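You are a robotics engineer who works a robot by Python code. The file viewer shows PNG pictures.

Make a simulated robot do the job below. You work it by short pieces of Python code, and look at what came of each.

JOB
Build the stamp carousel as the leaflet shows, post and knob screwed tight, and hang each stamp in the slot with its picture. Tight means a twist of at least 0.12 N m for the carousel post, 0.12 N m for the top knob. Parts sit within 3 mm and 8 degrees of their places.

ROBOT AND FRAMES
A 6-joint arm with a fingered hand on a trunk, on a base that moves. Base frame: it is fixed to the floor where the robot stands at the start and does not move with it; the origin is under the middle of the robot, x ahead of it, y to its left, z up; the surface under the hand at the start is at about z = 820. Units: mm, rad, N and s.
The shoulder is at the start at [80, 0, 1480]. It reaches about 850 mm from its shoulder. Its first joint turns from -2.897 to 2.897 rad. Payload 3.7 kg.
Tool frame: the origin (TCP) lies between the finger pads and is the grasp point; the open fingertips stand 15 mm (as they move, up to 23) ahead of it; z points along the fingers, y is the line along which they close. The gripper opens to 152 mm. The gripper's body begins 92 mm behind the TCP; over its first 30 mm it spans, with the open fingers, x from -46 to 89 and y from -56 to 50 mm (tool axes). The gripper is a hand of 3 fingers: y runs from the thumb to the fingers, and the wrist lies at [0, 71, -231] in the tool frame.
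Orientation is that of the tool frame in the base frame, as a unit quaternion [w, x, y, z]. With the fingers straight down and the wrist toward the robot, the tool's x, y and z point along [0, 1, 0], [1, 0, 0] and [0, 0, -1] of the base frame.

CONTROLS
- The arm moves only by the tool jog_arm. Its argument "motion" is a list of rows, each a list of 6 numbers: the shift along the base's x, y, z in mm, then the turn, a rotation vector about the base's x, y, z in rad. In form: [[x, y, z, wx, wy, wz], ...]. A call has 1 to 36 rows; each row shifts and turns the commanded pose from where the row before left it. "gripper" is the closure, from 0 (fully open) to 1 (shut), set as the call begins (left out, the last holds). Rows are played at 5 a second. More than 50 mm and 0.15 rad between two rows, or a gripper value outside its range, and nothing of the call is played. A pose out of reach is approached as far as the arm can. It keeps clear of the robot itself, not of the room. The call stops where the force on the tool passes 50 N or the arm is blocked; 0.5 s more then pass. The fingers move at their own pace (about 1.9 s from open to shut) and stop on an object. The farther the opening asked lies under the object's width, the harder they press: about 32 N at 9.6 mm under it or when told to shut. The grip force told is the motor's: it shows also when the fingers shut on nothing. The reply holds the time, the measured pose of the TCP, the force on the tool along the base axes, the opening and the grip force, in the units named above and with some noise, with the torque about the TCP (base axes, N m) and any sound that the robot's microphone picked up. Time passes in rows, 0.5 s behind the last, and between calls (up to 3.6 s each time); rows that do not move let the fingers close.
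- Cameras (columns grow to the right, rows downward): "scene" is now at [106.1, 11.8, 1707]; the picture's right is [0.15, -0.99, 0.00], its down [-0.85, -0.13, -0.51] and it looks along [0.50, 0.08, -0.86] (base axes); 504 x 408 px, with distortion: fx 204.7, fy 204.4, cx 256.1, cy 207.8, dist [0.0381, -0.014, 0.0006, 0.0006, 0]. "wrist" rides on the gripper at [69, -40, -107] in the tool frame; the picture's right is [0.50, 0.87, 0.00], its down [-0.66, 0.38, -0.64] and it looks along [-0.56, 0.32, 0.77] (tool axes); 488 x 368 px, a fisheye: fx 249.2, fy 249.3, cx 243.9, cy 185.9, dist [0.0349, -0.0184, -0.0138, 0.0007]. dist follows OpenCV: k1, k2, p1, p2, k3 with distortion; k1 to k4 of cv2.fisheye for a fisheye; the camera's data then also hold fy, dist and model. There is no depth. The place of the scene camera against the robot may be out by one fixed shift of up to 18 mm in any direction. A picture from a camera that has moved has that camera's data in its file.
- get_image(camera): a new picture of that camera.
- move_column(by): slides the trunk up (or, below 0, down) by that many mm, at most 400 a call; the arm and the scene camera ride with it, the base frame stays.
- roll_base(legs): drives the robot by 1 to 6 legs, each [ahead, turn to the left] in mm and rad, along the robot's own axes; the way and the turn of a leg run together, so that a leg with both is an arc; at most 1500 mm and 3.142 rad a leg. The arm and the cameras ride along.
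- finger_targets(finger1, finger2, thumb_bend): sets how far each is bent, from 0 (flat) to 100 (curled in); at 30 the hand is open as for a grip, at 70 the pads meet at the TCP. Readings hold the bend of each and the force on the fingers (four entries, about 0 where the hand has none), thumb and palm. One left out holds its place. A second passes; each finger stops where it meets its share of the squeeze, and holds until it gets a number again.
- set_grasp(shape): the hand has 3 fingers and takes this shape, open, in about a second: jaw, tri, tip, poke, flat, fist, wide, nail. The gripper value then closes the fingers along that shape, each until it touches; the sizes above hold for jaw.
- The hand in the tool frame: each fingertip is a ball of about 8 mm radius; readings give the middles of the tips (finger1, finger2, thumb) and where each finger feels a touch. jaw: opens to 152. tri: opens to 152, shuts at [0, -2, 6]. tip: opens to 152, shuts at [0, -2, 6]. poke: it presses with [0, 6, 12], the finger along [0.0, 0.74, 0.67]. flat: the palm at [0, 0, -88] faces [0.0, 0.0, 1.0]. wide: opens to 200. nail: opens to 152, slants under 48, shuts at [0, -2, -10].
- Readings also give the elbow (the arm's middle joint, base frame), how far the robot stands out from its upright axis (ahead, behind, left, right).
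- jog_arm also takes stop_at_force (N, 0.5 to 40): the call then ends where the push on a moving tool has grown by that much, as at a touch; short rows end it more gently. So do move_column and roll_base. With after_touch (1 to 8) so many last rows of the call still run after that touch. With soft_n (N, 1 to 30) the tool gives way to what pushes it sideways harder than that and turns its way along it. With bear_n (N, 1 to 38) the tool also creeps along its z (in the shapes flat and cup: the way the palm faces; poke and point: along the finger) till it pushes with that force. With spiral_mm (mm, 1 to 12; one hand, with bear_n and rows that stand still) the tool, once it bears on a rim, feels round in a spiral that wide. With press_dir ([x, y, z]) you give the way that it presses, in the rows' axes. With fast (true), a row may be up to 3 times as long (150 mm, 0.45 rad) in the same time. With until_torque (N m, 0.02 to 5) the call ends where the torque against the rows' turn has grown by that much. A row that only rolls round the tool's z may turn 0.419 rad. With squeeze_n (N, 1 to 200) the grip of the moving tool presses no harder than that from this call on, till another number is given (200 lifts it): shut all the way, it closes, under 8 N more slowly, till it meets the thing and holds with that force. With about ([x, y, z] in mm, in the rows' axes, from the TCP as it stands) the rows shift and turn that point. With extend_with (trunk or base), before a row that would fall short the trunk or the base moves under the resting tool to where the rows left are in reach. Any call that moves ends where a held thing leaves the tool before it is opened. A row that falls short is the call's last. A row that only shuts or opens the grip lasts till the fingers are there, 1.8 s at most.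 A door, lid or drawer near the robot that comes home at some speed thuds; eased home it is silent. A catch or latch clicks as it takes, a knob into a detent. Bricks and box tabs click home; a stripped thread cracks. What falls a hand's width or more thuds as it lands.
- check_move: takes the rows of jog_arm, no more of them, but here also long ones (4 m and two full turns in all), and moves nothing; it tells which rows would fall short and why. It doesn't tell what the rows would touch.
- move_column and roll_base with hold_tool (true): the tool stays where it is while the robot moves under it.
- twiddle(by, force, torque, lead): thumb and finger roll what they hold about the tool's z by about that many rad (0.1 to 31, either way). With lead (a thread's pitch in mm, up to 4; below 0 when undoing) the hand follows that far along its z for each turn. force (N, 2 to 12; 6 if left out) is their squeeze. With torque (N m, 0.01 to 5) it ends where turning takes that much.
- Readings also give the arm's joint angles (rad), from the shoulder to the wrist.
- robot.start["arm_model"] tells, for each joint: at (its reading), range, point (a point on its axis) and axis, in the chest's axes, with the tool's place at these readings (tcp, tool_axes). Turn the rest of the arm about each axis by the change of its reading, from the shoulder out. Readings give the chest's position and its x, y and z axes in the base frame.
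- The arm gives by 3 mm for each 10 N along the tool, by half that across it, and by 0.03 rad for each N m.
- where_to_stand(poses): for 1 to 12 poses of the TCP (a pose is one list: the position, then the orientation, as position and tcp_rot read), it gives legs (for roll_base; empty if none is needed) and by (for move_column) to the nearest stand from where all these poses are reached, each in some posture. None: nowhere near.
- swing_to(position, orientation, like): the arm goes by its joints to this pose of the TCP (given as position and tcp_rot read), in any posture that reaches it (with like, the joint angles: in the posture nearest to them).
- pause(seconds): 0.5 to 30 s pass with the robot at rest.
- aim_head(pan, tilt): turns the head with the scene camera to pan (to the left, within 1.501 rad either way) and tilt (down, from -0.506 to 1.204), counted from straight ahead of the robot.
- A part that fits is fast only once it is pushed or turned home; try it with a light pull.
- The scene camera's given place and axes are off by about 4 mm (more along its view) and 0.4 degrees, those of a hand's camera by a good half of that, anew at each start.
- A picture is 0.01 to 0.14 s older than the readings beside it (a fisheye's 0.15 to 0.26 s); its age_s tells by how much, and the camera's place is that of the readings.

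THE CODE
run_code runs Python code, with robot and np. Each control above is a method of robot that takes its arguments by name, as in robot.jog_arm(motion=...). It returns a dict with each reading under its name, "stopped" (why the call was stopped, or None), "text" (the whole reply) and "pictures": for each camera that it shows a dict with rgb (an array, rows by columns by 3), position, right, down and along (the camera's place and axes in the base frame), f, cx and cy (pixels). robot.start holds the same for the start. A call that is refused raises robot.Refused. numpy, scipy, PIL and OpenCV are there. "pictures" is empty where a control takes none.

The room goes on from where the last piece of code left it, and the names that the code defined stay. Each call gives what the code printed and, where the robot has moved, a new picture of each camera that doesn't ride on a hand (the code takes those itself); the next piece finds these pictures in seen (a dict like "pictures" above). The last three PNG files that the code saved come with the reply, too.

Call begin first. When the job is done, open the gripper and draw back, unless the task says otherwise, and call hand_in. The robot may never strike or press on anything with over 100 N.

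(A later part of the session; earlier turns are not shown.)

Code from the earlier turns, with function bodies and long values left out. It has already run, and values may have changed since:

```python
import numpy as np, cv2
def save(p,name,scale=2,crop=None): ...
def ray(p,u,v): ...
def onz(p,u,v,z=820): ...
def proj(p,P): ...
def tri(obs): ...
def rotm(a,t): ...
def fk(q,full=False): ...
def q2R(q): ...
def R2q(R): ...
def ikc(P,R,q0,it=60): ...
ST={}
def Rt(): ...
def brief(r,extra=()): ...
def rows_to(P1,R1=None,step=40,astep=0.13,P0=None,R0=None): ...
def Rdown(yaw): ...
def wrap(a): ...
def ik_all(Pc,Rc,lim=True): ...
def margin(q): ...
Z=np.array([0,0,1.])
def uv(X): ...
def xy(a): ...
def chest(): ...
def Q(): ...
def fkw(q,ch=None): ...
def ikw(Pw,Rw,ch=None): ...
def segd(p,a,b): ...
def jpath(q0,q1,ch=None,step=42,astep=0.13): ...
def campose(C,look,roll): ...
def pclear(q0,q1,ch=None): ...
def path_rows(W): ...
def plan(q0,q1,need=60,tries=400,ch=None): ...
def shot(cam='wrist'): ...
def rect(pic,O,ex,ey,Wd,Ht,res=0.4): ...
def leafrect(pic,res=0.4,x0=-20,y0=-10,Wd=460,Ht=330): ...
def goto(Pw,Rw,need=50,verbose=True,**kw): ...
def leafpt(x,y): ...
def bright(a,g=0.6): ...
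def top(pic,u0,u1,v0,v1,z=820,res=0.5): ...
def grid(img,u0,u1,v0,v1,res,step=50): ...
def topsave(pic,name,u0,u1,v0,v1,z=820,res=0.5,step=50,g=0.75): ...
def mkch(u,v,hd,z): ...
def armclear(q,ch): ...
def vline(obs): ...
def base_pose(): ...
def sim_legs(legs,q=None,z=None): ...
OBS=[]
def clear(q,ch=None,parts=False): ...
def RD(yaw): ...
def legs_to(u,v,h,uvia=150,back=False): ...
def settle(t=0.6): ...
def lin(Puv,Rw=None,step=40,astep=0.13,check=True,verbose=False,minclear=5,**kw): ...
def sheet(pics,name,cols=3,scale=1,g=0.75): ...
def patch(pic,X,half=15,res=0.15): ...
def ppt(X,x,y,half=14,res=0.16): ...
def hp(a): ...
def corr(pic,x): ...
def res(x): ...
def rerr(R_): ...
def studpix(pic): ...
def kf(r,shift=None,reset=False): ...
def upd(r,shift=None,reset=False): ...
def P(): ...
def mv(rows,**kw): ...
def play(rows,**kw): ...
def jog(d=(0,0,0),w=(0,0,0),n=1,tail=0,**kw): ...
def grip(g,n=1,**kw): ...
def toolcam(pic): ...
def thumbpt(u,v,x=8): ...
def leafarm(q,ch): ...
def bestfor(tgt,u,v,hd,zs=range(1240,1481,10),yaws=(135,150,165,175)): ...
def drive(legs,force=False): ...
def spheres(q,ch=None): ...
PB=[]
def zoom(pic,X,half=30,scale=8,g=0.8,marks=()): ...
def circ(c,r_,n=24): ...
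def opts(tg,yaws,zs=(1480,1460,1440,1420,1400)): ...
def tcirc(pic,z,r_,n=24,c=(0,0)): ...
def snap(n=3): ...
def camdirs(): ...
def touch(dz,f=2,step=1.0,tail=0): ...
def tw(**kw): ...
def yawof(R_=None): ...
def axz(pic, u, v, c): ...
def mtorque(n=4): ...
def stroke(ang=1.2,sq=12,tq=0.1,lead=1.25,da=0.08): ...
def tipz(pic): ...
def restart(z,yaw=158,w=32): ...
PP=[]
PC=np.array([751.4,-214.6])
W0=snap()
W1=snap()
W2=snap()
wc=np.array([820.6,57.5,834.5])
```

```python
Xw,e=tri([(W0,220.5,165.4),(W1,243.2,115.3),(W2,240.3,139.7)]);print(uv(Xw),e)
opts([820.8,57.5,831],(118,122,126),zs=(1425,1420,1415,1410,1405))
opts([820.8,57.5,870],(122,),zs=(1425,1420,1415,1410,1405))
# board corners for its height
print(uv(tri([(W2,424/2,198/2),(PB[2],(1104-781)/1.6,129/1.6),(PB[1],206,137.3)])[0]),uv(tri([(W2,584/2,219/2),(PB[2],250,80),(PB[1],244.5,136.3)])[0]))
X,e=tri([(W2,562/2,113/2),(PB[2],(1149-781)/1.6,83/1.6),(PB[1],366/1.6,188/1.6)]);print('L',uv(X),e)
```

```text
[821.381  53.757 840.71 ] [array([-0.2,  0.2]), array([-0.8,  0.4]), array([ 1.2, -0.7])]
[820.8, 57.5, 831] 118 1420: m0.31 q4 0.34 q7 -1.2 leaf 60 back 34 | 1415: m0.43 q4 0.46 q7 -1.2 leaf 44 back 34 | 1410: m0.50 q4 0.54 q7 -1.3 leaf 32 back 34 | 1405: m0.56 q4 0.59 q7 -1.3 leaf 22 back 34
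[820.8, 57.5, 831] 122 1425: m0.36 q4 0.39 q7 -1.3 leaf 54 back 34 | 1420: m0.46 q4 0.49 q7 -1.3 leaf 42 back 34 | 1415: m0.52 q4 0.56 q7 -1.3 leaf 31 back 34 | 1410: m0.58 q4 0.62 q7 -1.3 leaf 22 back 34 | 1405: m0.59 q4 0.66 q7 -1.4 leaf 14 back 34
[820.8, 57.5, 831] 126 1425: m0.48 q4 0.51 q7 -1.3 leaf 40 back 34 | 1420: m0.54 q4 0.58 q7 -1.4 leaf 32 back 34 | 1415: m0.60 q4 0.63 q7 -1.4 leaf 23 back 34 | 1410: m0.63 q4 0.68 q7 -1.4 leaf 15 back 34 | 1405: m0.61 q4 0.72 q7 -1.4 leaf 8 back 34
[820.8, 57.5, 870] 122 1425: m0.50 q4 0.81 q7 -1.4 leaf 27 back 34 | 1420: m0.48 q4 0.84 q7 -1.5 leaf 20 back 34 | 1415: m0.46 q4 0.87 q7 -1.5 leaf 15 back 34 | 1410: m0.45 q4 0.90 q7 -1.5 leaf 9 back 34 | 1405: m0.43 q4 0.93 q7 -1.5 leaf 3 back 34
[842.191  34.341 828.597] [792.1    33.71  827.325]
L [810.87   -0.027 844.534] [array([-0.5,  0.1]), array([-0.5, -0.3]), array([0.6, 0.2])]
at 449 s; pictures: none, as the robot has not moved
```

```python
lin([820.8,58,912],RD(160),minclear=8,step=15)
lin([805,58,925],RD(140),minclear=8)
lin([805,58,925],RD(122),minclear=8)
r=upd(robot.set_grasp(shape='nail'));print(r['grip_width'],r['fingertips'])
r=grip(1-36/152,2);print(r['grip_width'],r['fingertips'])
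lin([821,58,912],RD(122),minclear=8);settle();W3=snap();print(Q(),clear(Q(),parts=True))
def column(by,**kw):
    r=upd(robot.move_column(by=float(by),**kw),reset=True)
    if r['stopped']: print('STOPPED',r['stopped'])
    r=upd(robot.pause(seconds=1.5),reset=True);print('trunk',r['chest position'][2],'tcp',uv(P()),Q(),clear(Q(),parts=True));return r
column(-57,stop_at_force=4);W4=snap()
sheet([zoom(a,xy(wc),40,8,marks=[circ(wc,13),circ(wc,5.3)]) for a in (W3,W4)],'a.png',2,g=1)
save(bright(W4['rgb'],0.8),'w.png')
```

```text
142.4 [[71.7, 40.3, 6.8], [-71.7, 41.3, 6.7], [-0.6, -83.4, 6.5]]
36.2 [[22.0, 12.8, -10.1], [-22.9, 13.5, -10.4], [0.0, -26.7, -10.2]]
[-0.489  0.644  0.     0.731 -0.702 -1.454 -1.405] {'back': 33.7, 'side': 836.4, 'table': 75.6, 'leaf': 83.1, 'self': 234.0, 'o0': 169.9}
trunk 1425.0 tcp [820.172  56.533 854.   ] [-0.49   0.651  0.     0.712 -0.703 -1.443 -1.395] {'back': 33.7, 'side': 835.8, 'table': 20.8, 'leaf': 31.5, 'self': 235.2, 'o0': 166.9}
at 463 s; pictures: scene, a.png, w.png
```

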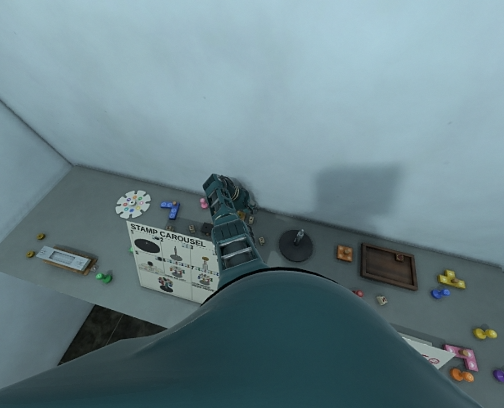

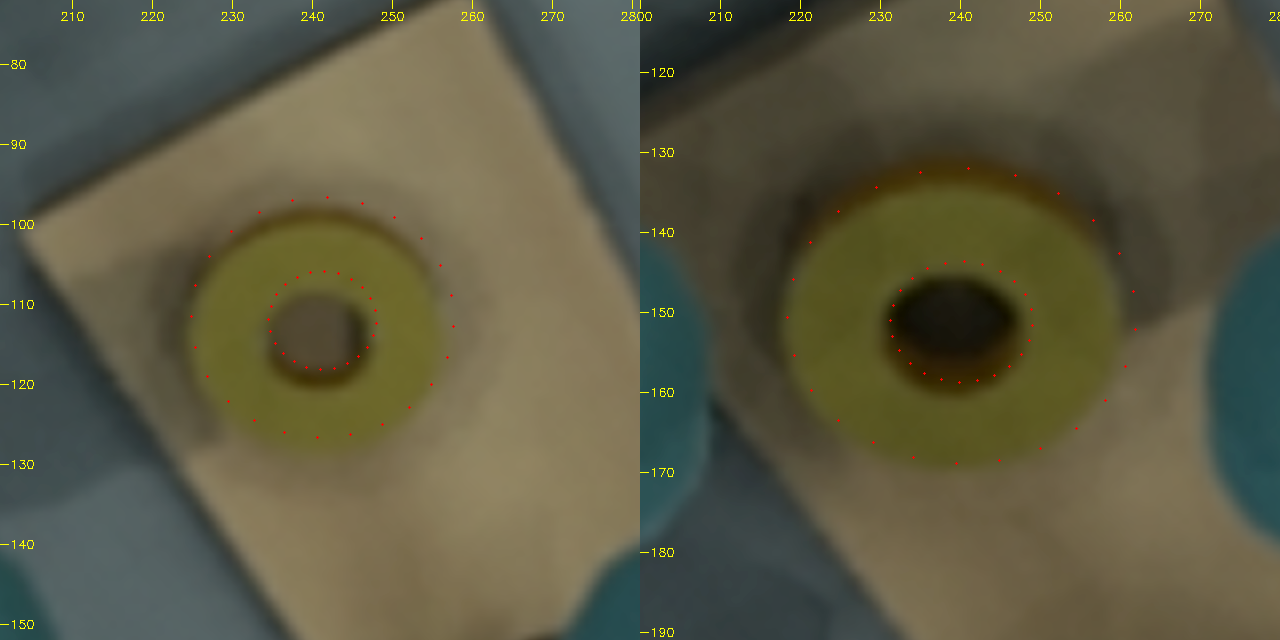

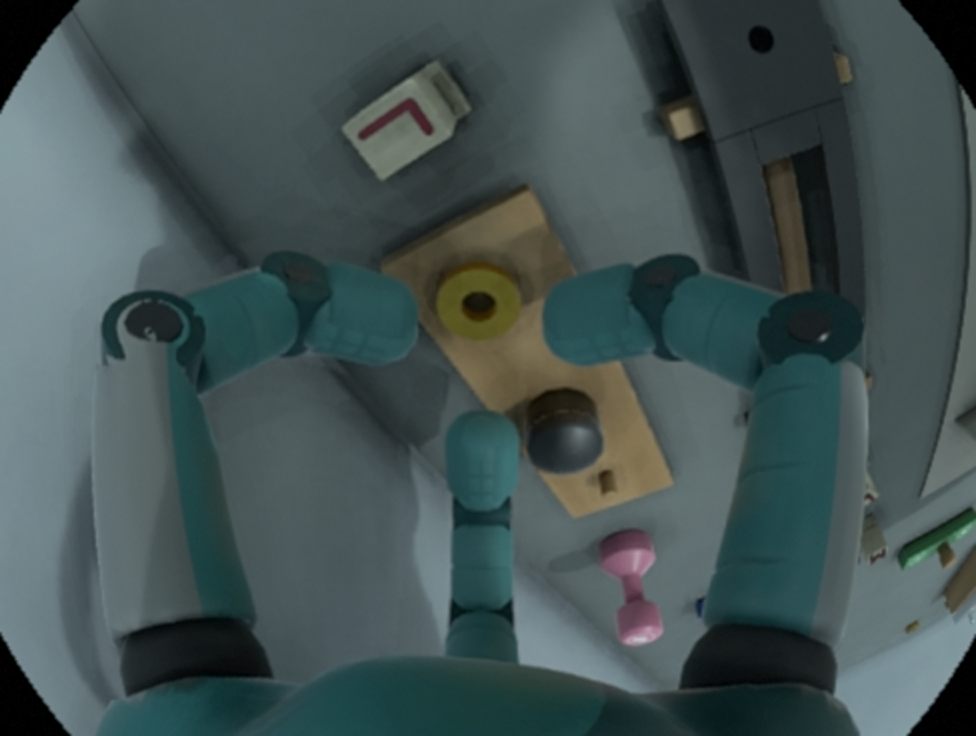

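```python
for z in (832,834): print(z,uv(onz(W4,238.8,152.3,z)),uv(onz(W3,240.7,114.3,z)),uv(onz(W2,240.3,139.7,z)),uv(onz(W1,243.2,115.3,z)))
grip(1-32.5/152,2)
wx=uv(onz(W4,238.8,152.3,833))
lin([wx[0],wx[1],841],RD(122),step=6,check='arm',minclear=8,stop_at_force=3);settle();W5=snap();print(uv(P()),ST['grip_width'],rerr(RD(122)))
sheet([zoom(W5,(241,165),50,8,marks=[tcirc(W5,841-833,13),tcirc(W5,841-833,5.3)])],'a.png',1,g=1)
```

```text
832 [822.417  59.106 832.   ] [822.432  59.981 832.   ] [821.233  59.187 832.   ] [820.251  57.062 832.   ]
834 [821.796  58.007 834.   ] [822.011  59.216 834.   ] [821.415  58.088 834.   ] [820.399  56.202 834.   ]
[822.214  58.205 840.778] 32.7 [-0.005 -0.005  0.004]
at 465 s; pictures: scene, a.png
```

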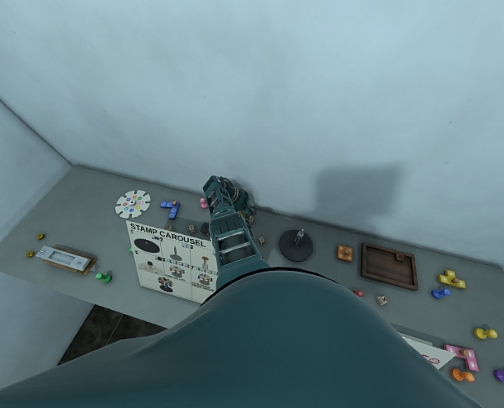

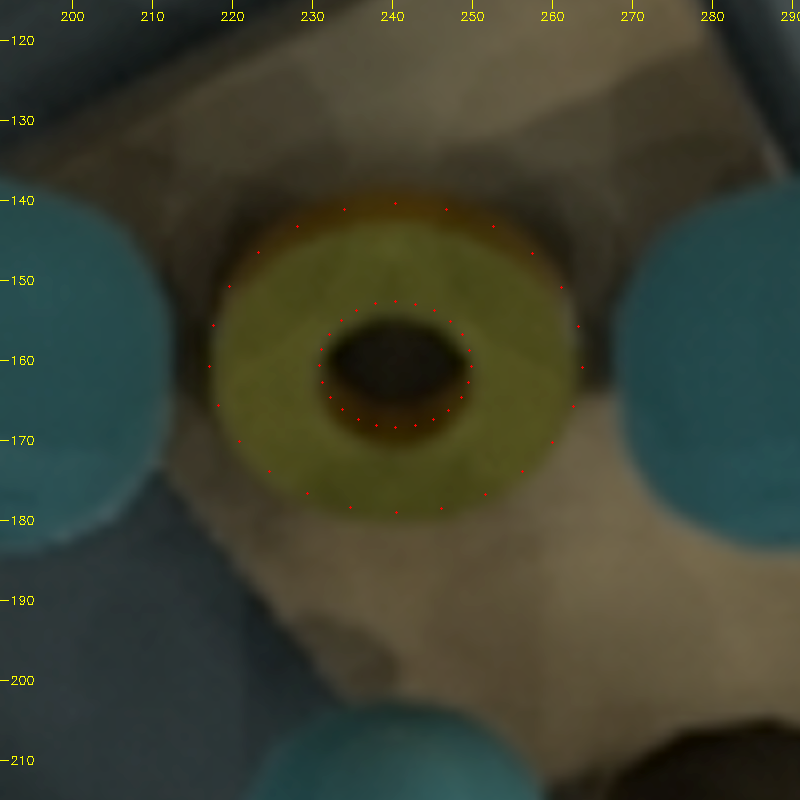

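```python
r=touch(-16,2.5,step=0.8);print(r['text']);print(uv(P()))
r=settle(0.8);brief(r,['mean force','finger forces','touch']);W6=snap()
dz=uv(P())[2]-833
sheet([zoom(W6,(241,175),50,8,marks=[tcirc(W6,dz,13),tcirc(W6,dz,5.3)])],'a.png',1,g=0.8)
```

```text
time_s: 470.0
position: [791.2, 228.1, 825.6]
tcp_rot: [0.002, -0.377, 0.926, -0.003]
force: [0.1, 0.0, -0.1]
torque: [-0.01, 0.02, 0.01]
grip_width: 32.7
grip_force: 0.0
shape: nail
bend: [67.0, 67.0, 53.0]
finger forces: [0.3, 0.1, 0.0, 0.0, 0.0, 0.0]
fingertips: [[21.2, 12.4, -10.4], [-20.8, 12.2, -10.7], [0.2, -25.2, -9.5]]
joint angles: [-0.496, 0.838, 0.0, 0.202, -0.763, -1.21, -1.169]
elbow: [600.6, 126.2, 1218.6]
joints allow a turn about the tool's z of: [0.0, 0.0]
trunk travel left (down, up): [-782.0, 58.0]
robot x, y, heading: [338.3, -104.9, 0.33]
stands out: [591.0, 268.0, 304.0, 304.0]
chest position: [337.2, -103.0, 1422.0]
chest axes: [[0.9448, 0.3277, 0.0], [-0.3277, 0.9448, -0.0001], [0.0, 0.0001, 1.0]]
head pan, tilt: [0.152, 1.038]
[821.988  57.908 825.017]
t 470.8 pos [791.2, 228.1, 825.6] F [-0.2, -1.1, 1.1] T [0.03, 0.02, 0.0] w 32.7 gf 0.0 q [-0.496, 0.838, 0.0, 0.204, -0.763, -1.21, -1.171]   ('mean force', [-0.24, 0.11, 0.44]) ('finger forces', [0.4, 0.0, 0.0, 0.0, 0.0, 0.1]) ('touch', [[21.0, 11.8, -2.6], None, None])
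at 471 s; pictures: scene, a.png
```

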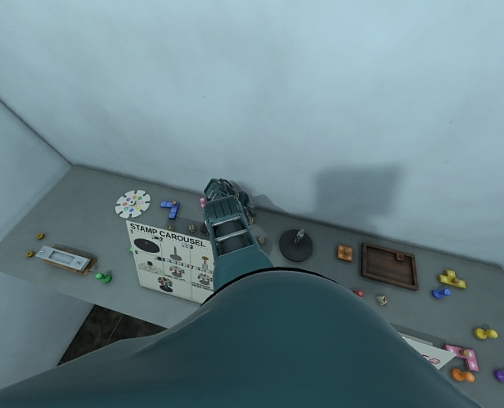

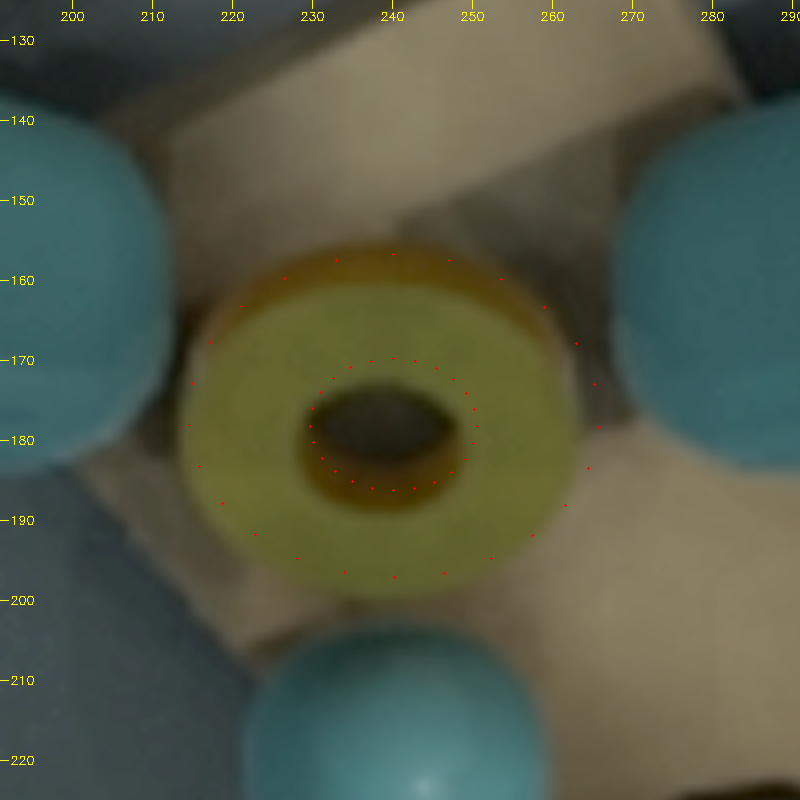

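```python
def tsphere(pic,c,r_=8,n=36):
    C=pic['P']+pic['R']@np.array(c,float);d=C-pic['position'];d/=np.linalg.norm(d);a=np.cross(d,Z);a/=np.linalg.norm(a);b=np.cross(d,a)
    t=np.linspace(0,2*np.pi,n,endpoint=False);return C+r_*(np.outer(np.cos(t),a)+np.outer(np.sin(t),b))
def tips(pic,w,z): return [tsphere(pic,[(w/2+8)*np.cos(a),(w/2+8)*np.sin(a),z]) for a in np.radians([30,150,270])]
jog([0,0,1.5])
column(-8,hold_tool=True);W7=snap()
dz=uv(P())[2]-831.8
sheet([zoom(W7,(241,185),70,7,marks=[tcirc(W7,dz,13),tcirc(W7,dz,5.3)]+tips(W7,32.7,-10.2))],'a.png',1,g=0.8)
```

```text
trunk 1414.6 tcp [821.757  57.727 828.9  ] [-0.494  0.742  0.     0.447 -0.731 -1.319 -1.278] {'back': 32.5, 'side': 835.9, 'table': -8.5, 'leaf': 43.0, 'self': 247.3, 'o0': 169.3}
at 475 s; pictures: scene, a.png
```

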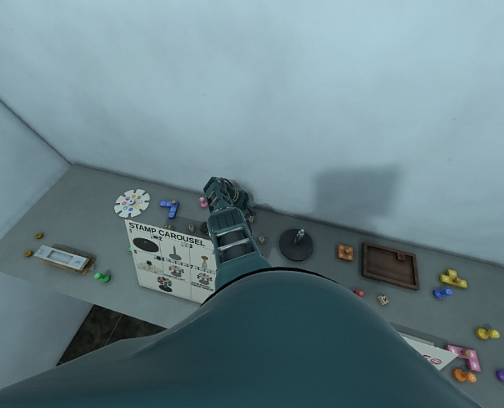

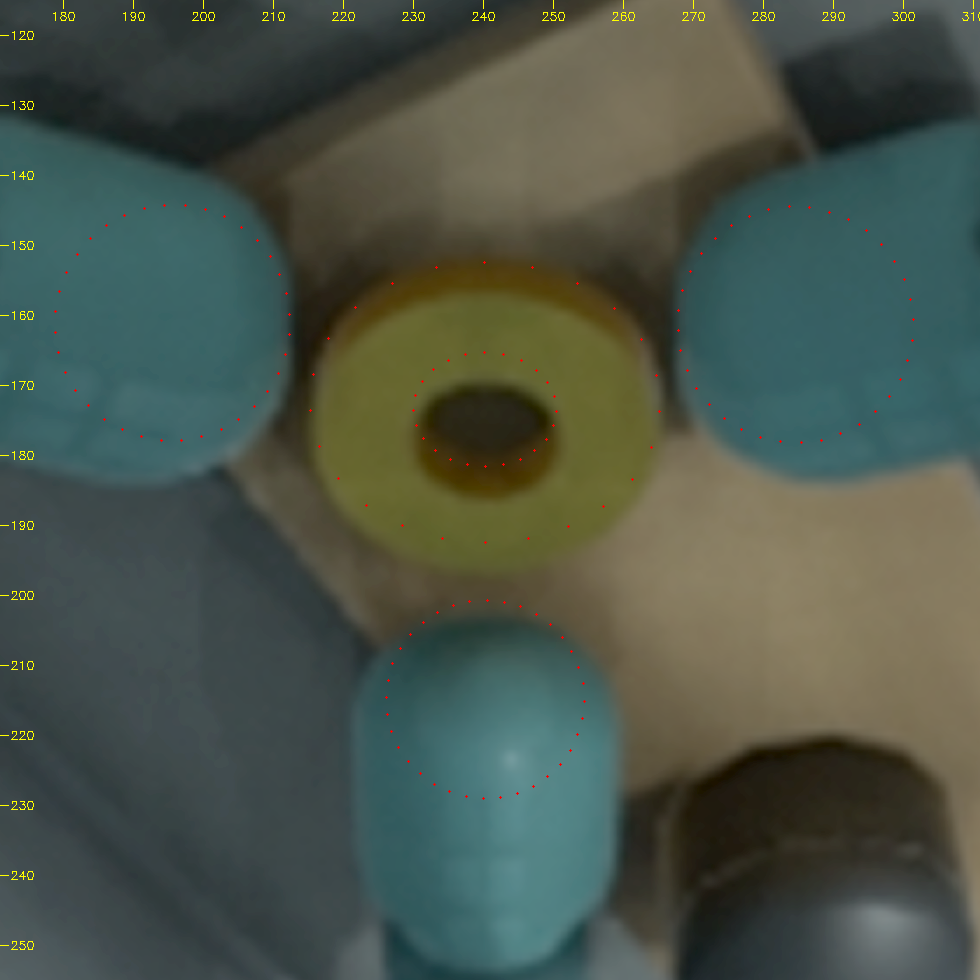

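```python
fw,rt=camdirs()
jog(fw*1.6)
r=mv([np.zeros(6)]*6,bear_n=3);brief(r,['mean force','finger forces','touch']);print(uv(P()))
W8=snap()
r=mv([np.zeros(6)]*6,gripper=1.0,squeeze_n=5,bear_n=3);brief(r,['mean force','finger forces','touch','fingertips']);print(uv(P()))
W9=snap()
r=jog([0,0,8],n=2,tail=3);brief(r,['mean force','finger forces','touch','fingertips']);print(uv(P()))
W10=snap()
sheet([zoom(a,(241,180),60,4) for a in (W8,W9,W10)],'a.png',3,g=0.8)
```

```text
t 476.8 pos [791.8, 230.9, 825.5] F [0.1, 0.4, 3.9] T [0.0, 0.03, 0.04] w 32.7 gf 0.0 q [-0.496, 0.787, 0.0, 0.346, -0.742, -1.278, -1.237]   ('mean force', [-0.72, -0.43, 2.46]) ('finger forces', [1.3, 1.2, 0.0, 0.0, 0.7, 0.1]) ('touch', [[20.4, 11.8, -2.8], [-20.8, 12.2, -2.5], [0.0, -25.7, -1.9]])
[822.61   59.794 825.5  ]
t 478.2 pos [793.1, 230.5, 825.9] F [0.3, 0.5, 2.0] T [-0.01, -0.02, 0.02] w 21.5 gf 5.1 q [-0.496, 0.775, 0.0, 0.374, -0.74, -1.29, -1.246]   ('mean force', [-0.17, 0.08, 2.91]) ('finger forces', [4.4, 3.5, 0.0, 0.0, 4.1, 0.0]) ('touch', [[11.8, 4.3, -6.0], [-6.8, 5.6, -6.2], [-0.2, -14.0, -7.0]]) ('fingertips', [[17.6, 10.4, -11.4], [-13.1, 8.5, -10.9], [0.3, -19.8, -10.9]])
[823.797  59.131 825.9  ]
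t 479.3 pos [791.1, 231.8, 832.7] F [0.7, 0.0, 0.1] T [0.0, 0.02, 0.01] w 21.4 gf 4.7 q [-0.496, 0.723, 0.0, 0.513, -0.724, -1.356, -1.307]   ('mean force', [-0.08, 0.02, 0.04]) ('finger forces', [3.2, 2.8, 0.1, 0.0, 2.8, 0.1]) ('touch', [[12.0, 3.5, -3.5], [-8.3, 5.6, -3.0], [0.6, -13.4, -4.5]]) ('fingertips', [[16.1, 9.7, -10.9], [-12.9, 6.7, -10.9], [0.3, -19.8, -10.9]])
[822.661  59.596 833.217]
at 479 s; pictures: scene, a.png
```

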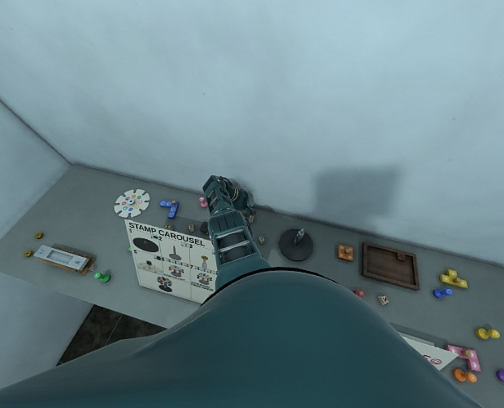

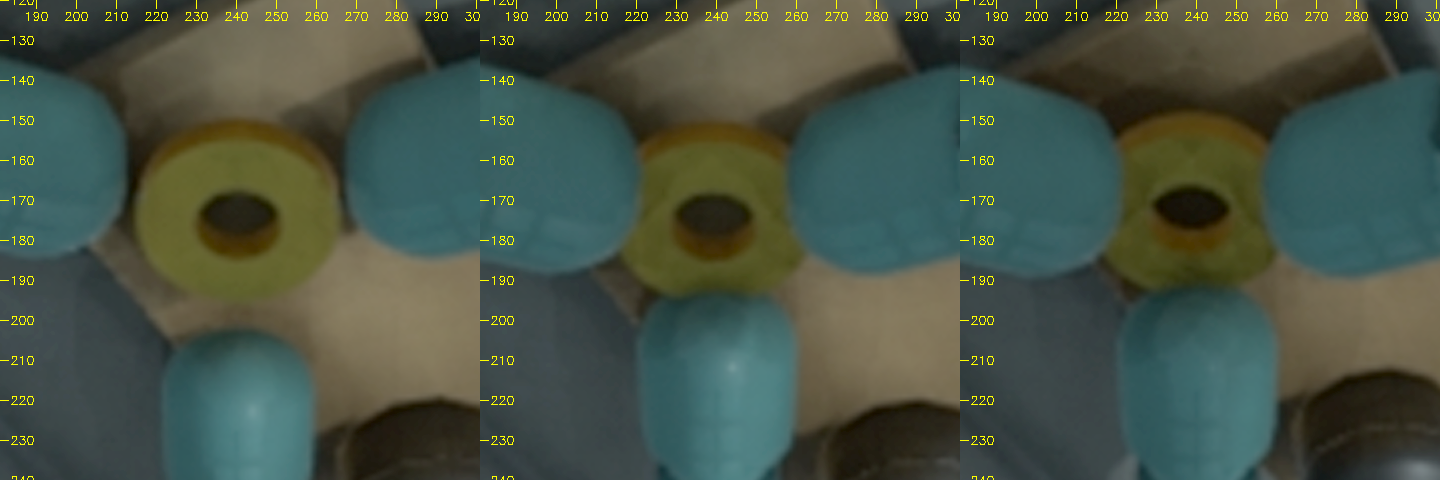

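```python
r=jog([0,0,12],n=2,tail=2);brief(r,['finger forces','touch']);W11=snap()
r=column(63);brief(r,['finger forces','touch','fingertips']);W12=snap()
sheet([zoom(a,(241,180),60,4) for a in (W10,W11,W12)],'a.png',3,g=0.8)
```

```text
t 480.6 pos [790.7, 231.7, 844.6] F [-1.3, -0.5, -0.1] T [0.01, -0.03, 0.06] w 20.3 gf 4.9 q [-0.497, 0.679, 0.0, 0.651, -0.712, -1.428, -1.368]   ('finger forces', [3.8, 3.1, 0.1, 0.1, 2.8, 0.0]) ('touch', [[11.6, 5.0, -3.1], [-7.9, 3.8, -2.9], [1.2, -13.6, -3.2]])
trunk 1476.0 tcp [822.372  59.641 908.8  ] [-0.497  0.675  0.     0.668 -0.712 -1.436 -1.377] {'back': 33.4, 'side': 836.5, 'table': 73.1, 'leaf': 87.2, 'self': 240.0, 'o0': 174.8}
t 483.4 pos [791.6, 230.7, 908.8] F [0.8, 0.3, 0.2] T [-0.02, -0.02, -0.04] w 20.6 gf 5.2 q [-0.497, 0.675, 0.0, 0.668, -0.712, -1.436, -1.377]   ('finger forces', [3.6, 3.4, 0.0, 0.0, 2.4, 0.0]) ('touch', [[12.4, 2.8, -2.6], [-8.2, 4.3, -3.0], [2.0, -13.9, -3.2]]) ('fingertips', [[16.0, 8.5, -11.1], [-12.6, 7.5, -9.9], [-0.7, -20.2, -9.9]])
at 483 s; pictures: scene, a.png
```

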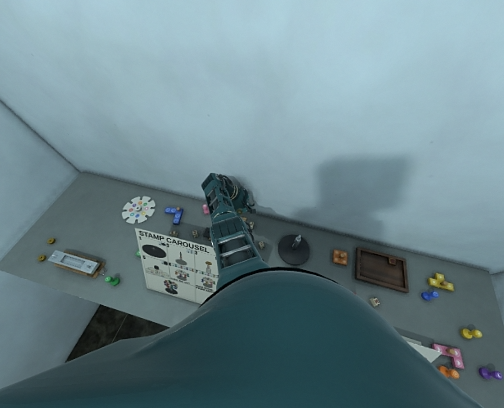

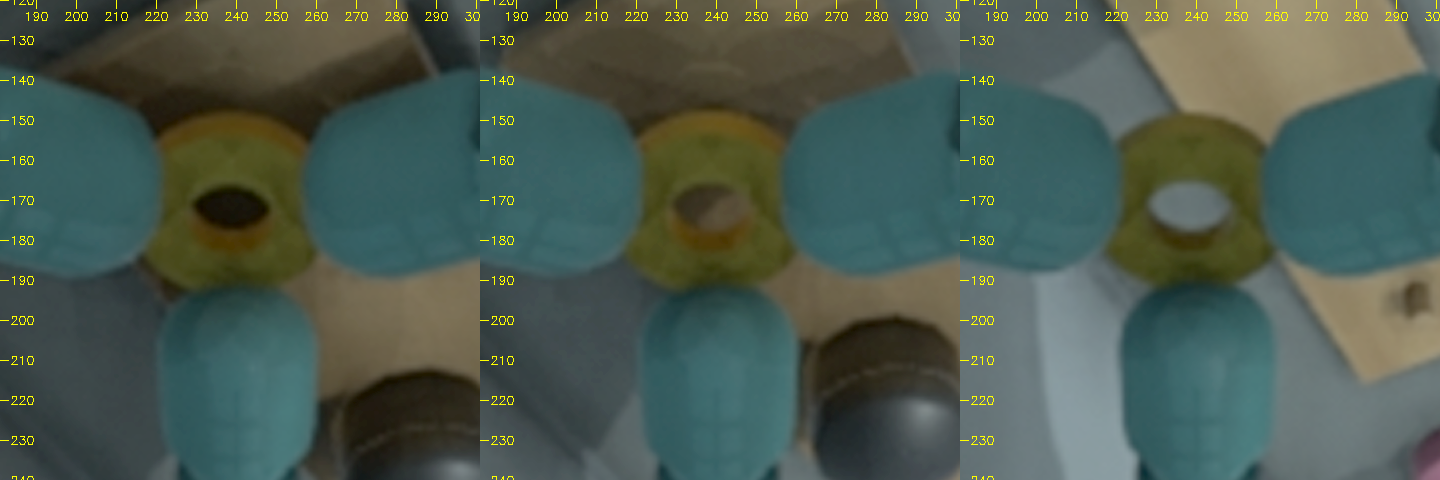

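```python
lin([805,50,1015],RD(130),step=20,astep=0.06,minclear=10)
lin([775,-120,1020],RD(135),step=25,minclear=10)
lin([*PC,1012],RD(135),step=20,minclear=5);settle();V0=snap();brief(ST|{'stopped':None},['finger forces'])
lin([*PC,993],RD(135),step=6,check=False);settle();V1=snap();print(uv(P()),rerr(RD(135)))
sheet([zoom(a,(241,160),45,8,marks=[circ([*PC,950],9.3),circ([*PC,980.5],3.5),tcirc(a,-5,5.4),tcirc(a,-5,13)]) for a in (V0,V1)],'a.png',2,g=0.8)
```

```text
t 489.4 pos [780.4, -52.9, 1011.4] F [-0.7, 0.0, -0.8] T [0.01, 0.01, -0.04] w 20.4 gf 5.4 q [0.134, 0.105, 0.0, 1.995, -0.466, -1.56, -2.494]   ('finger forces', [2.8, 3.3, 0.0, 0.0, 2.6, 0.0])
[ 751.352 -214.655  992.763] [0.002 0.001 0.001]
at 491 s; pictures: scene, a.png
```

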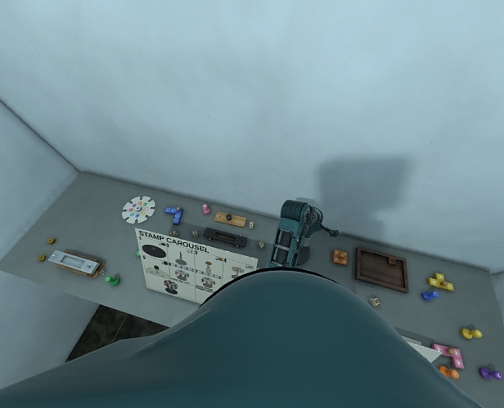

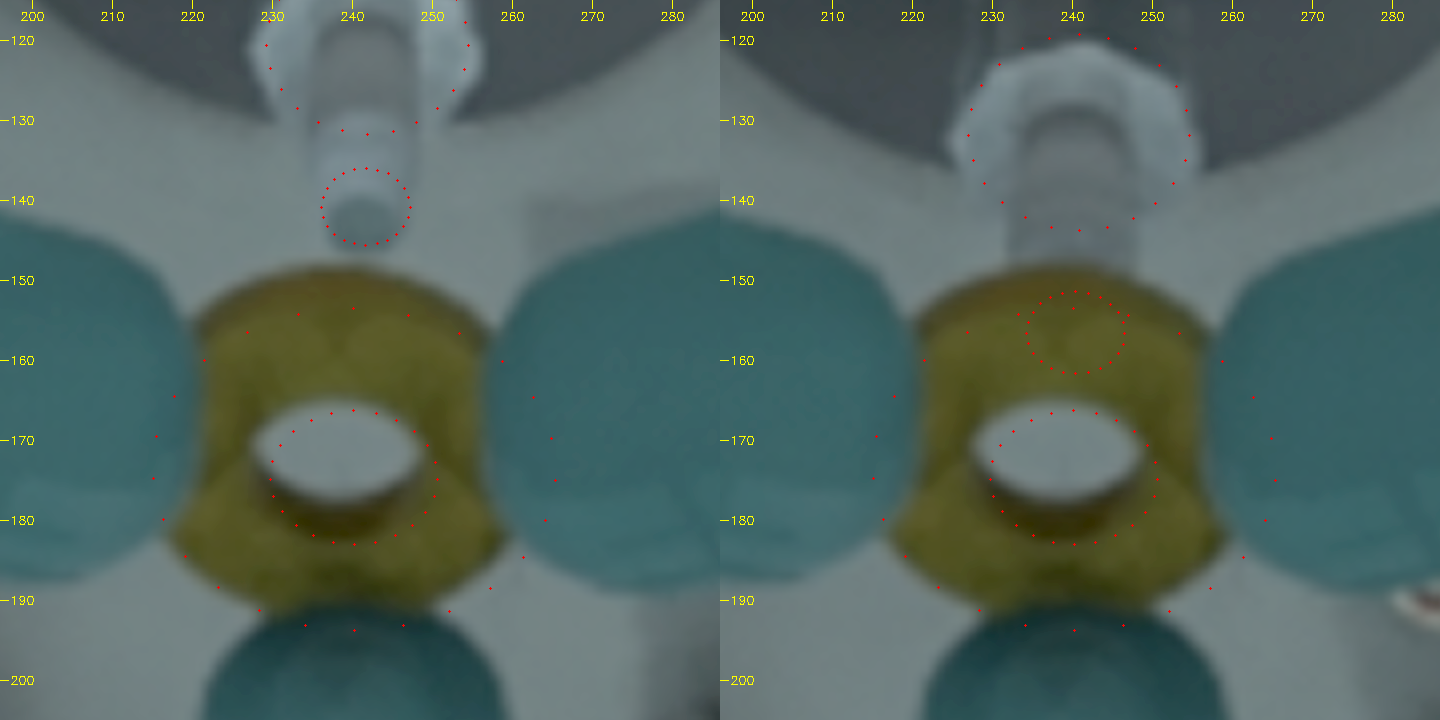

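```python
fw,rt=camdirs()
jog(fw*1.5+rt*1.0-[0,0,5]);settle();V2=snap()
r=touch(-13,2.0,step=0.8);brief(r,['finger forces']);settle();V3=snap();print(uv(P()))
sheet([zoom(a,(241,165),45,8) for a in (V2,V3)],'a.png',2,g=0.8)
```

```text
t 496.5 pos [779.3, -49.5, 973.7] F [-0.6, 0.1, 0.5] T [-0.03, -0.03, 0.01] w 19.2 gf 5.1 q [0.124, 0.068, 0.0, 1.892, -0.475, -1.438, -2.423]   ('finger forces', [3.0, 3.1, 0.0, 0.0, 3.5, 0.0])
[ 750.763 -212.342  974.217]
at 497 s; pictures: scene, a.png
```

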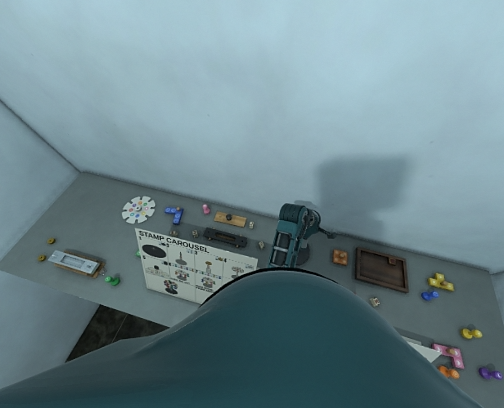

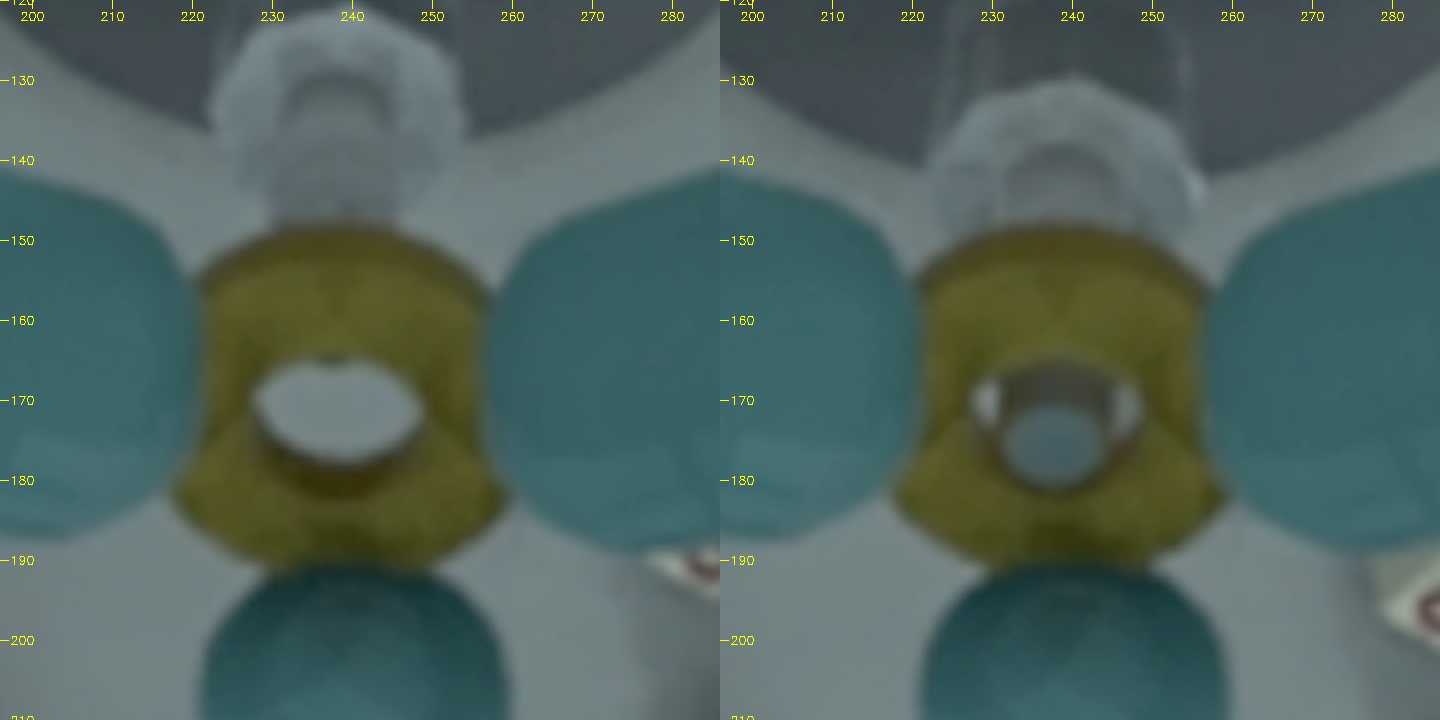

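```python
r=touch(-28,2.5,step=0.8);brief(r,['finger forces']);r=settle(1);V4=snap();print(uv(P()),r['mean force'])
sheet([zoom(a,(241,180),55,8) for a in (V4,)],'a.png',1,g=0.8)
```

```text
t 499.4 pos [777.2, -49.9, 968.4] F [-0.4, 0.8, 0.6] T [-0.01, 0.02, 0.0] w 19.6 gf 5.1 q [0.124, 0.063, 0.0, 1.878, -0.476, -1.422, -2.414] STOP stopped in row 9: the force on the tool changed by as much as was asked; the commanded pose now lies on the row's line, as far along as the tool got ('finger forces', [2.7, 3.3, 0.1, 0.0, 3.6, 0.0])
[ 750.121 -211.836  968.477] [0.32, -0.01, 0.5]
at 500 s; pictures: scene, a.png
```

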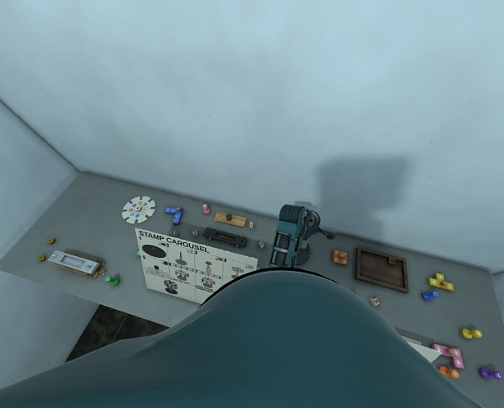

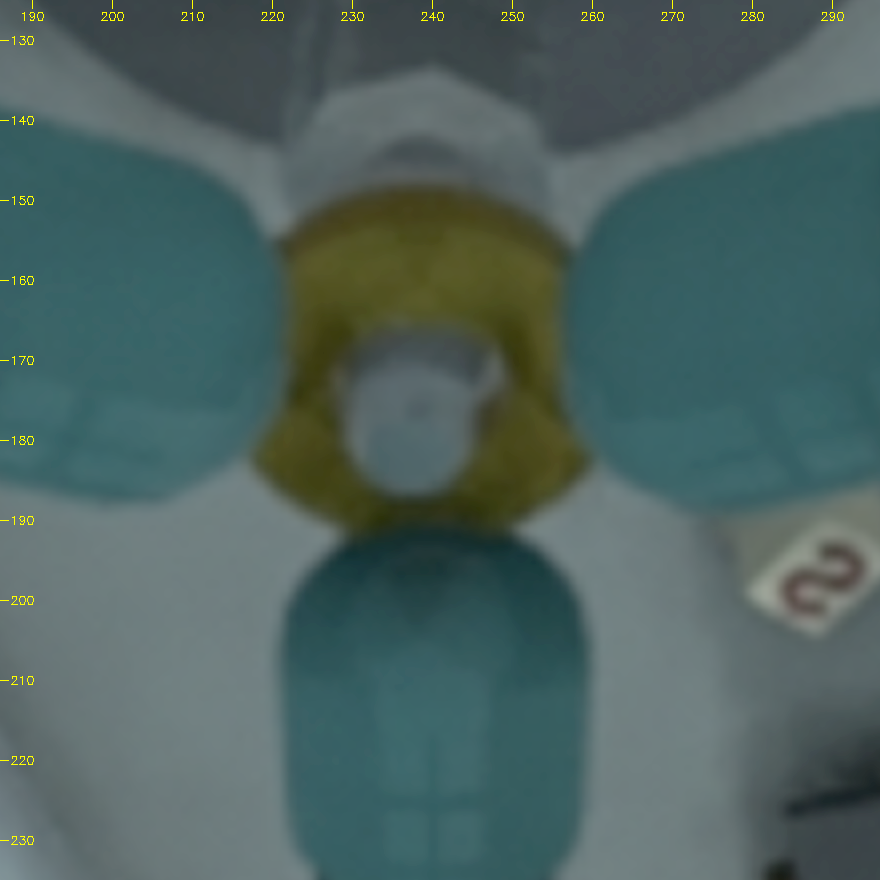

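```python
jog(-rt*0.6-fw*1.0+[0,0,1.0])
r=touch(-24,2.5,step=0.8);brief(r,['finger forces']);r=settle(1);V4=snap();print(uv(P()),r['mean force'])
sheet([zoom(a,(241,180),55,8) for a in (V4,)],'a.png',1,g=0.8)
```

```text
t 502.2 pos [780.6, -50.0, 968.8] F [-0.3, -0.5, -0.4] T [-0.04, 0.02, 0.01] w 19.7 gf 5.4 q [0.127, 0.066, 0.0, 1.876, -0.475, -1.421, -2.416] STOP stopped in row 3: the force on the tool changed by as much as was asked; the commanded pose now lies on the row's line, as far along as the tool got ('finger forces', [3.3, 3.5, 0.0, 0.1, 3.3, 0.0])
[ 751.94  -213.431  969.004] [0.29, 0.69, 0.12]
at 503 s; pictures: scene, a.png
```

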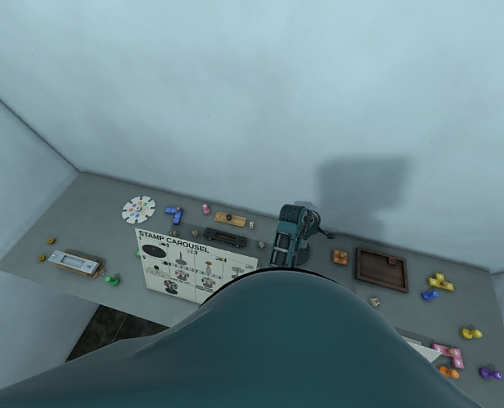

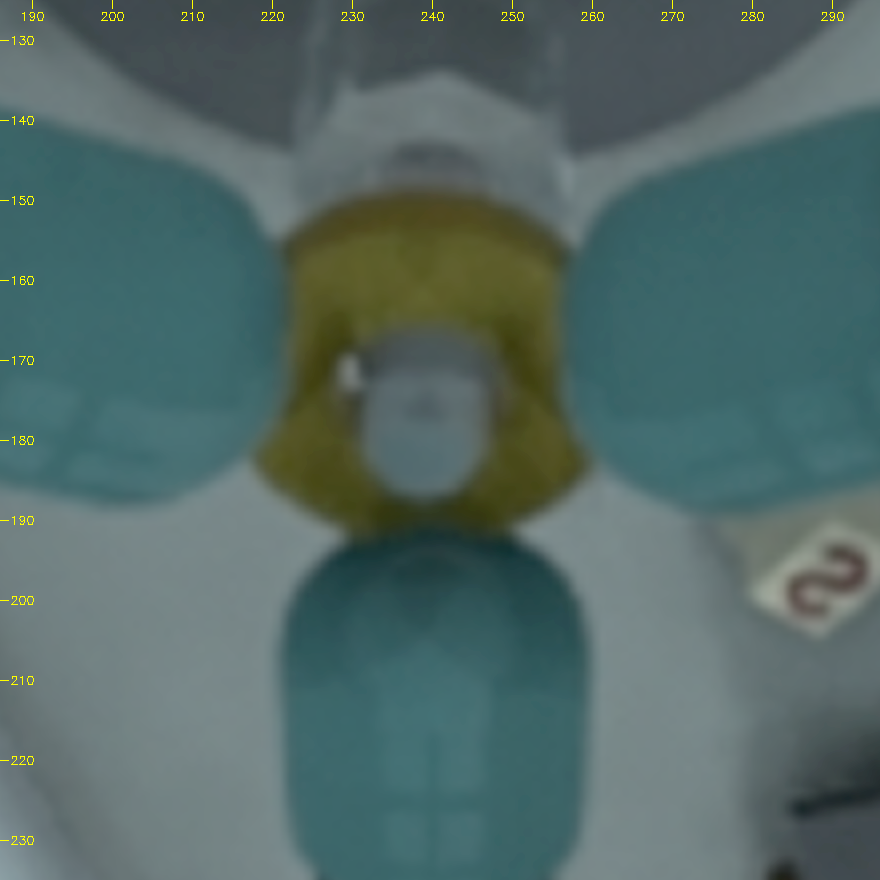

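```python
def circle_rows(rad,n=12,turns=1):
    pts=[np.zeros(2)]+[rad*np.array([np.cos(t),np.sin(t)]) for t in np.linspace(0,2*np.pi*turns,n*turns+1)]+[np.zeros(2)]
    return [np.r_[b-a,0,0,0,0] for a,b in zip(pts[:-1],pts[1:])]
r=mv(circle_rows(1.0,12,1),bear_n=2.5);brief(r,['finger forces']);r=settle(1);V4=snap();print(uv(P()),r['mean force'])
sheet([zoom(a,(241,180),55,8) for a in (V4,)],'a.png',1,g=0.8)
```

```text
t 506.5 pos [779.6, -51.5, 968.2] F [-0.9, 2.6, 1.3] T [-0.01, -0.02, 0.0] w 20.0 gf 5.0 q [0.129, 0.066, 0.0, 1.873, -0.473, -1.417, -2.416]   ('finger forces', [2.5, 4.4, 0.0, 0.0, 2.4, 0.0])
[ 751.607 -213.172  968.307] [-0.58, 2.29, 1.31]
at 508 s; pictures: scene, a.png
```

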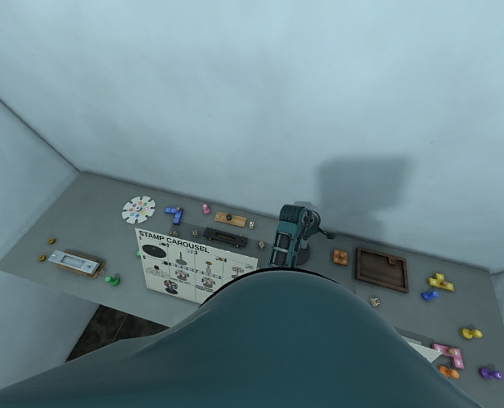

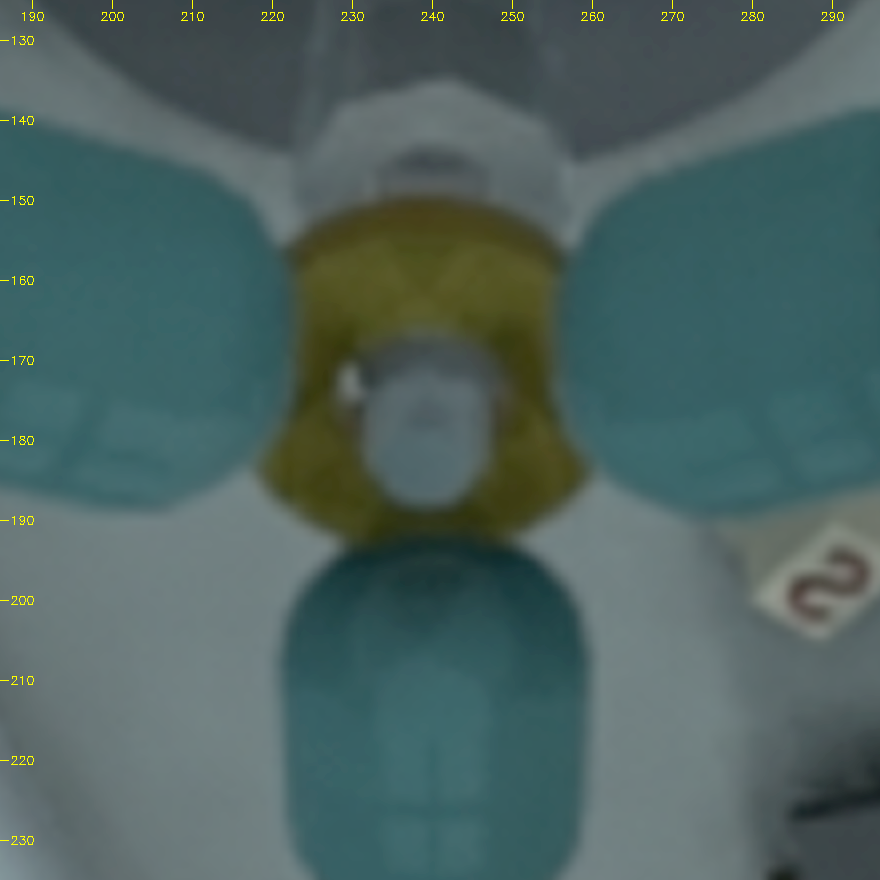

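```python
for k in range(3):
    r=mv([np.r_[xy(fw*0.4+rt*0.1),0,0,0]]*2+[np.zeros(6)]*4,bear_n=2.0);print(uv(P()),uv(r['mean force']),r['finger forces'])
    if uv(P())[2]<965: break
V4=snap()
sheet([zoom(a,(241,180),55,8) for a in (V4,)],'a.png',1,g=0.8)
```

```text
[ 750.982 -211.826  966.4  ] [0.082 0.954 0.96 ] [1.1, 2.6, 0.0, 0.0, 1.3, 0.0]
[ 750.863 -211.903  964.1  ] [0.437 0.274 0.19 ] [1.0, 2.2, 0.1, 0.0, 1.4, 0.0]
at 511 s; pictures: scene, a.png
```

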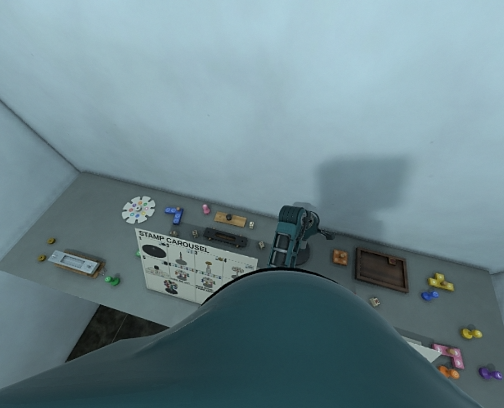

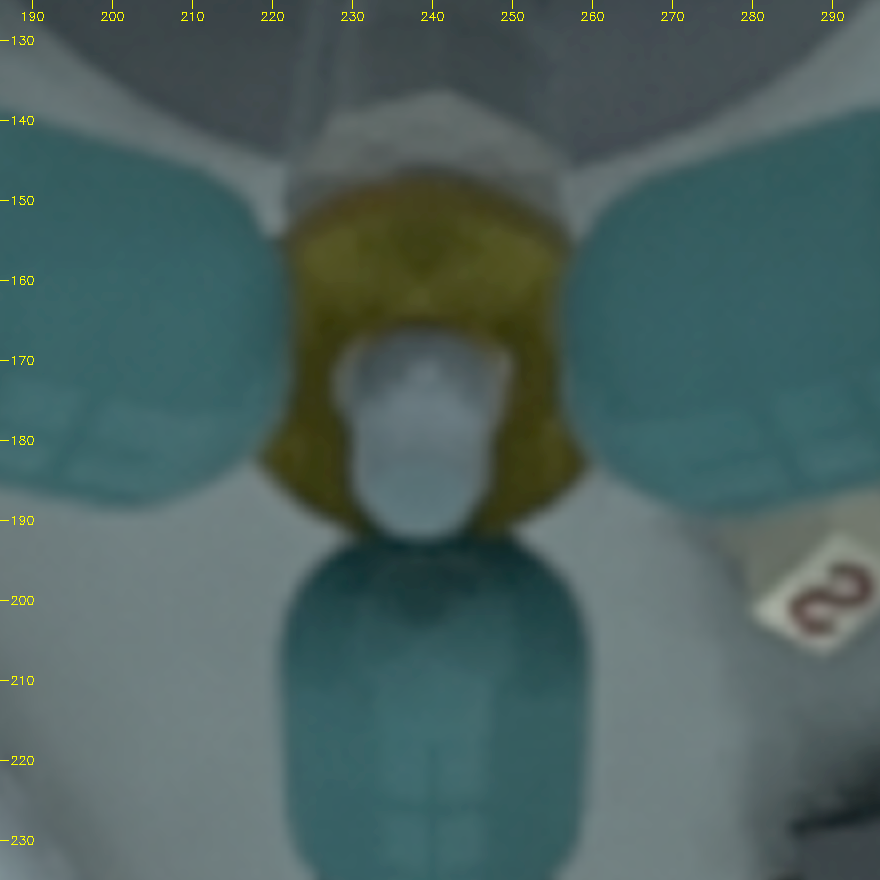

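```python
r=touch(-20,3,step=0.8);brief(r,['finger forces']);r=settle(1);V4=snap();print(uv(P()),r['mean force'])
if uv(P())[2]<953:
    jog([0,0,0.8]);grip(1-40/152,3);V5=snap()
    lin([*PC,1012],RD(135),step=12,check=False);settle();V6=snap()
    sheet([zoom(a,(241,160),60,4,marks=[circ([*PC,954],13)]) for a in (V4,V5,V6)],'a.png',3,g=0.8)
else: sheet([zoom(a,(241,180),55,8) for a in (V4,)],'a.png',1,g=0.8)
```

```text
t 515.9 pos [778.8, -49.2, 947.0] F [0.1, 0.5, 0.5] T [-0.04, 0.01, 0.02] w 20.2 gf 4.6 q [0.122, 0.054, 0.0, 1.806, -0.485, -1.351, -2.374] STOP stopped in row 22: the force on the tool changed by as much as was asked; the commanded pose now lies on the row's line, as far along as the tool got ('finger forces', [2.4, 3.4, 0.0, 0.0, 3.6, 0.1])
[ 751.021 -211.473  947.444] [1.09, 1.06, 1.08]
at 521 s; pictures: scene, a.png
```

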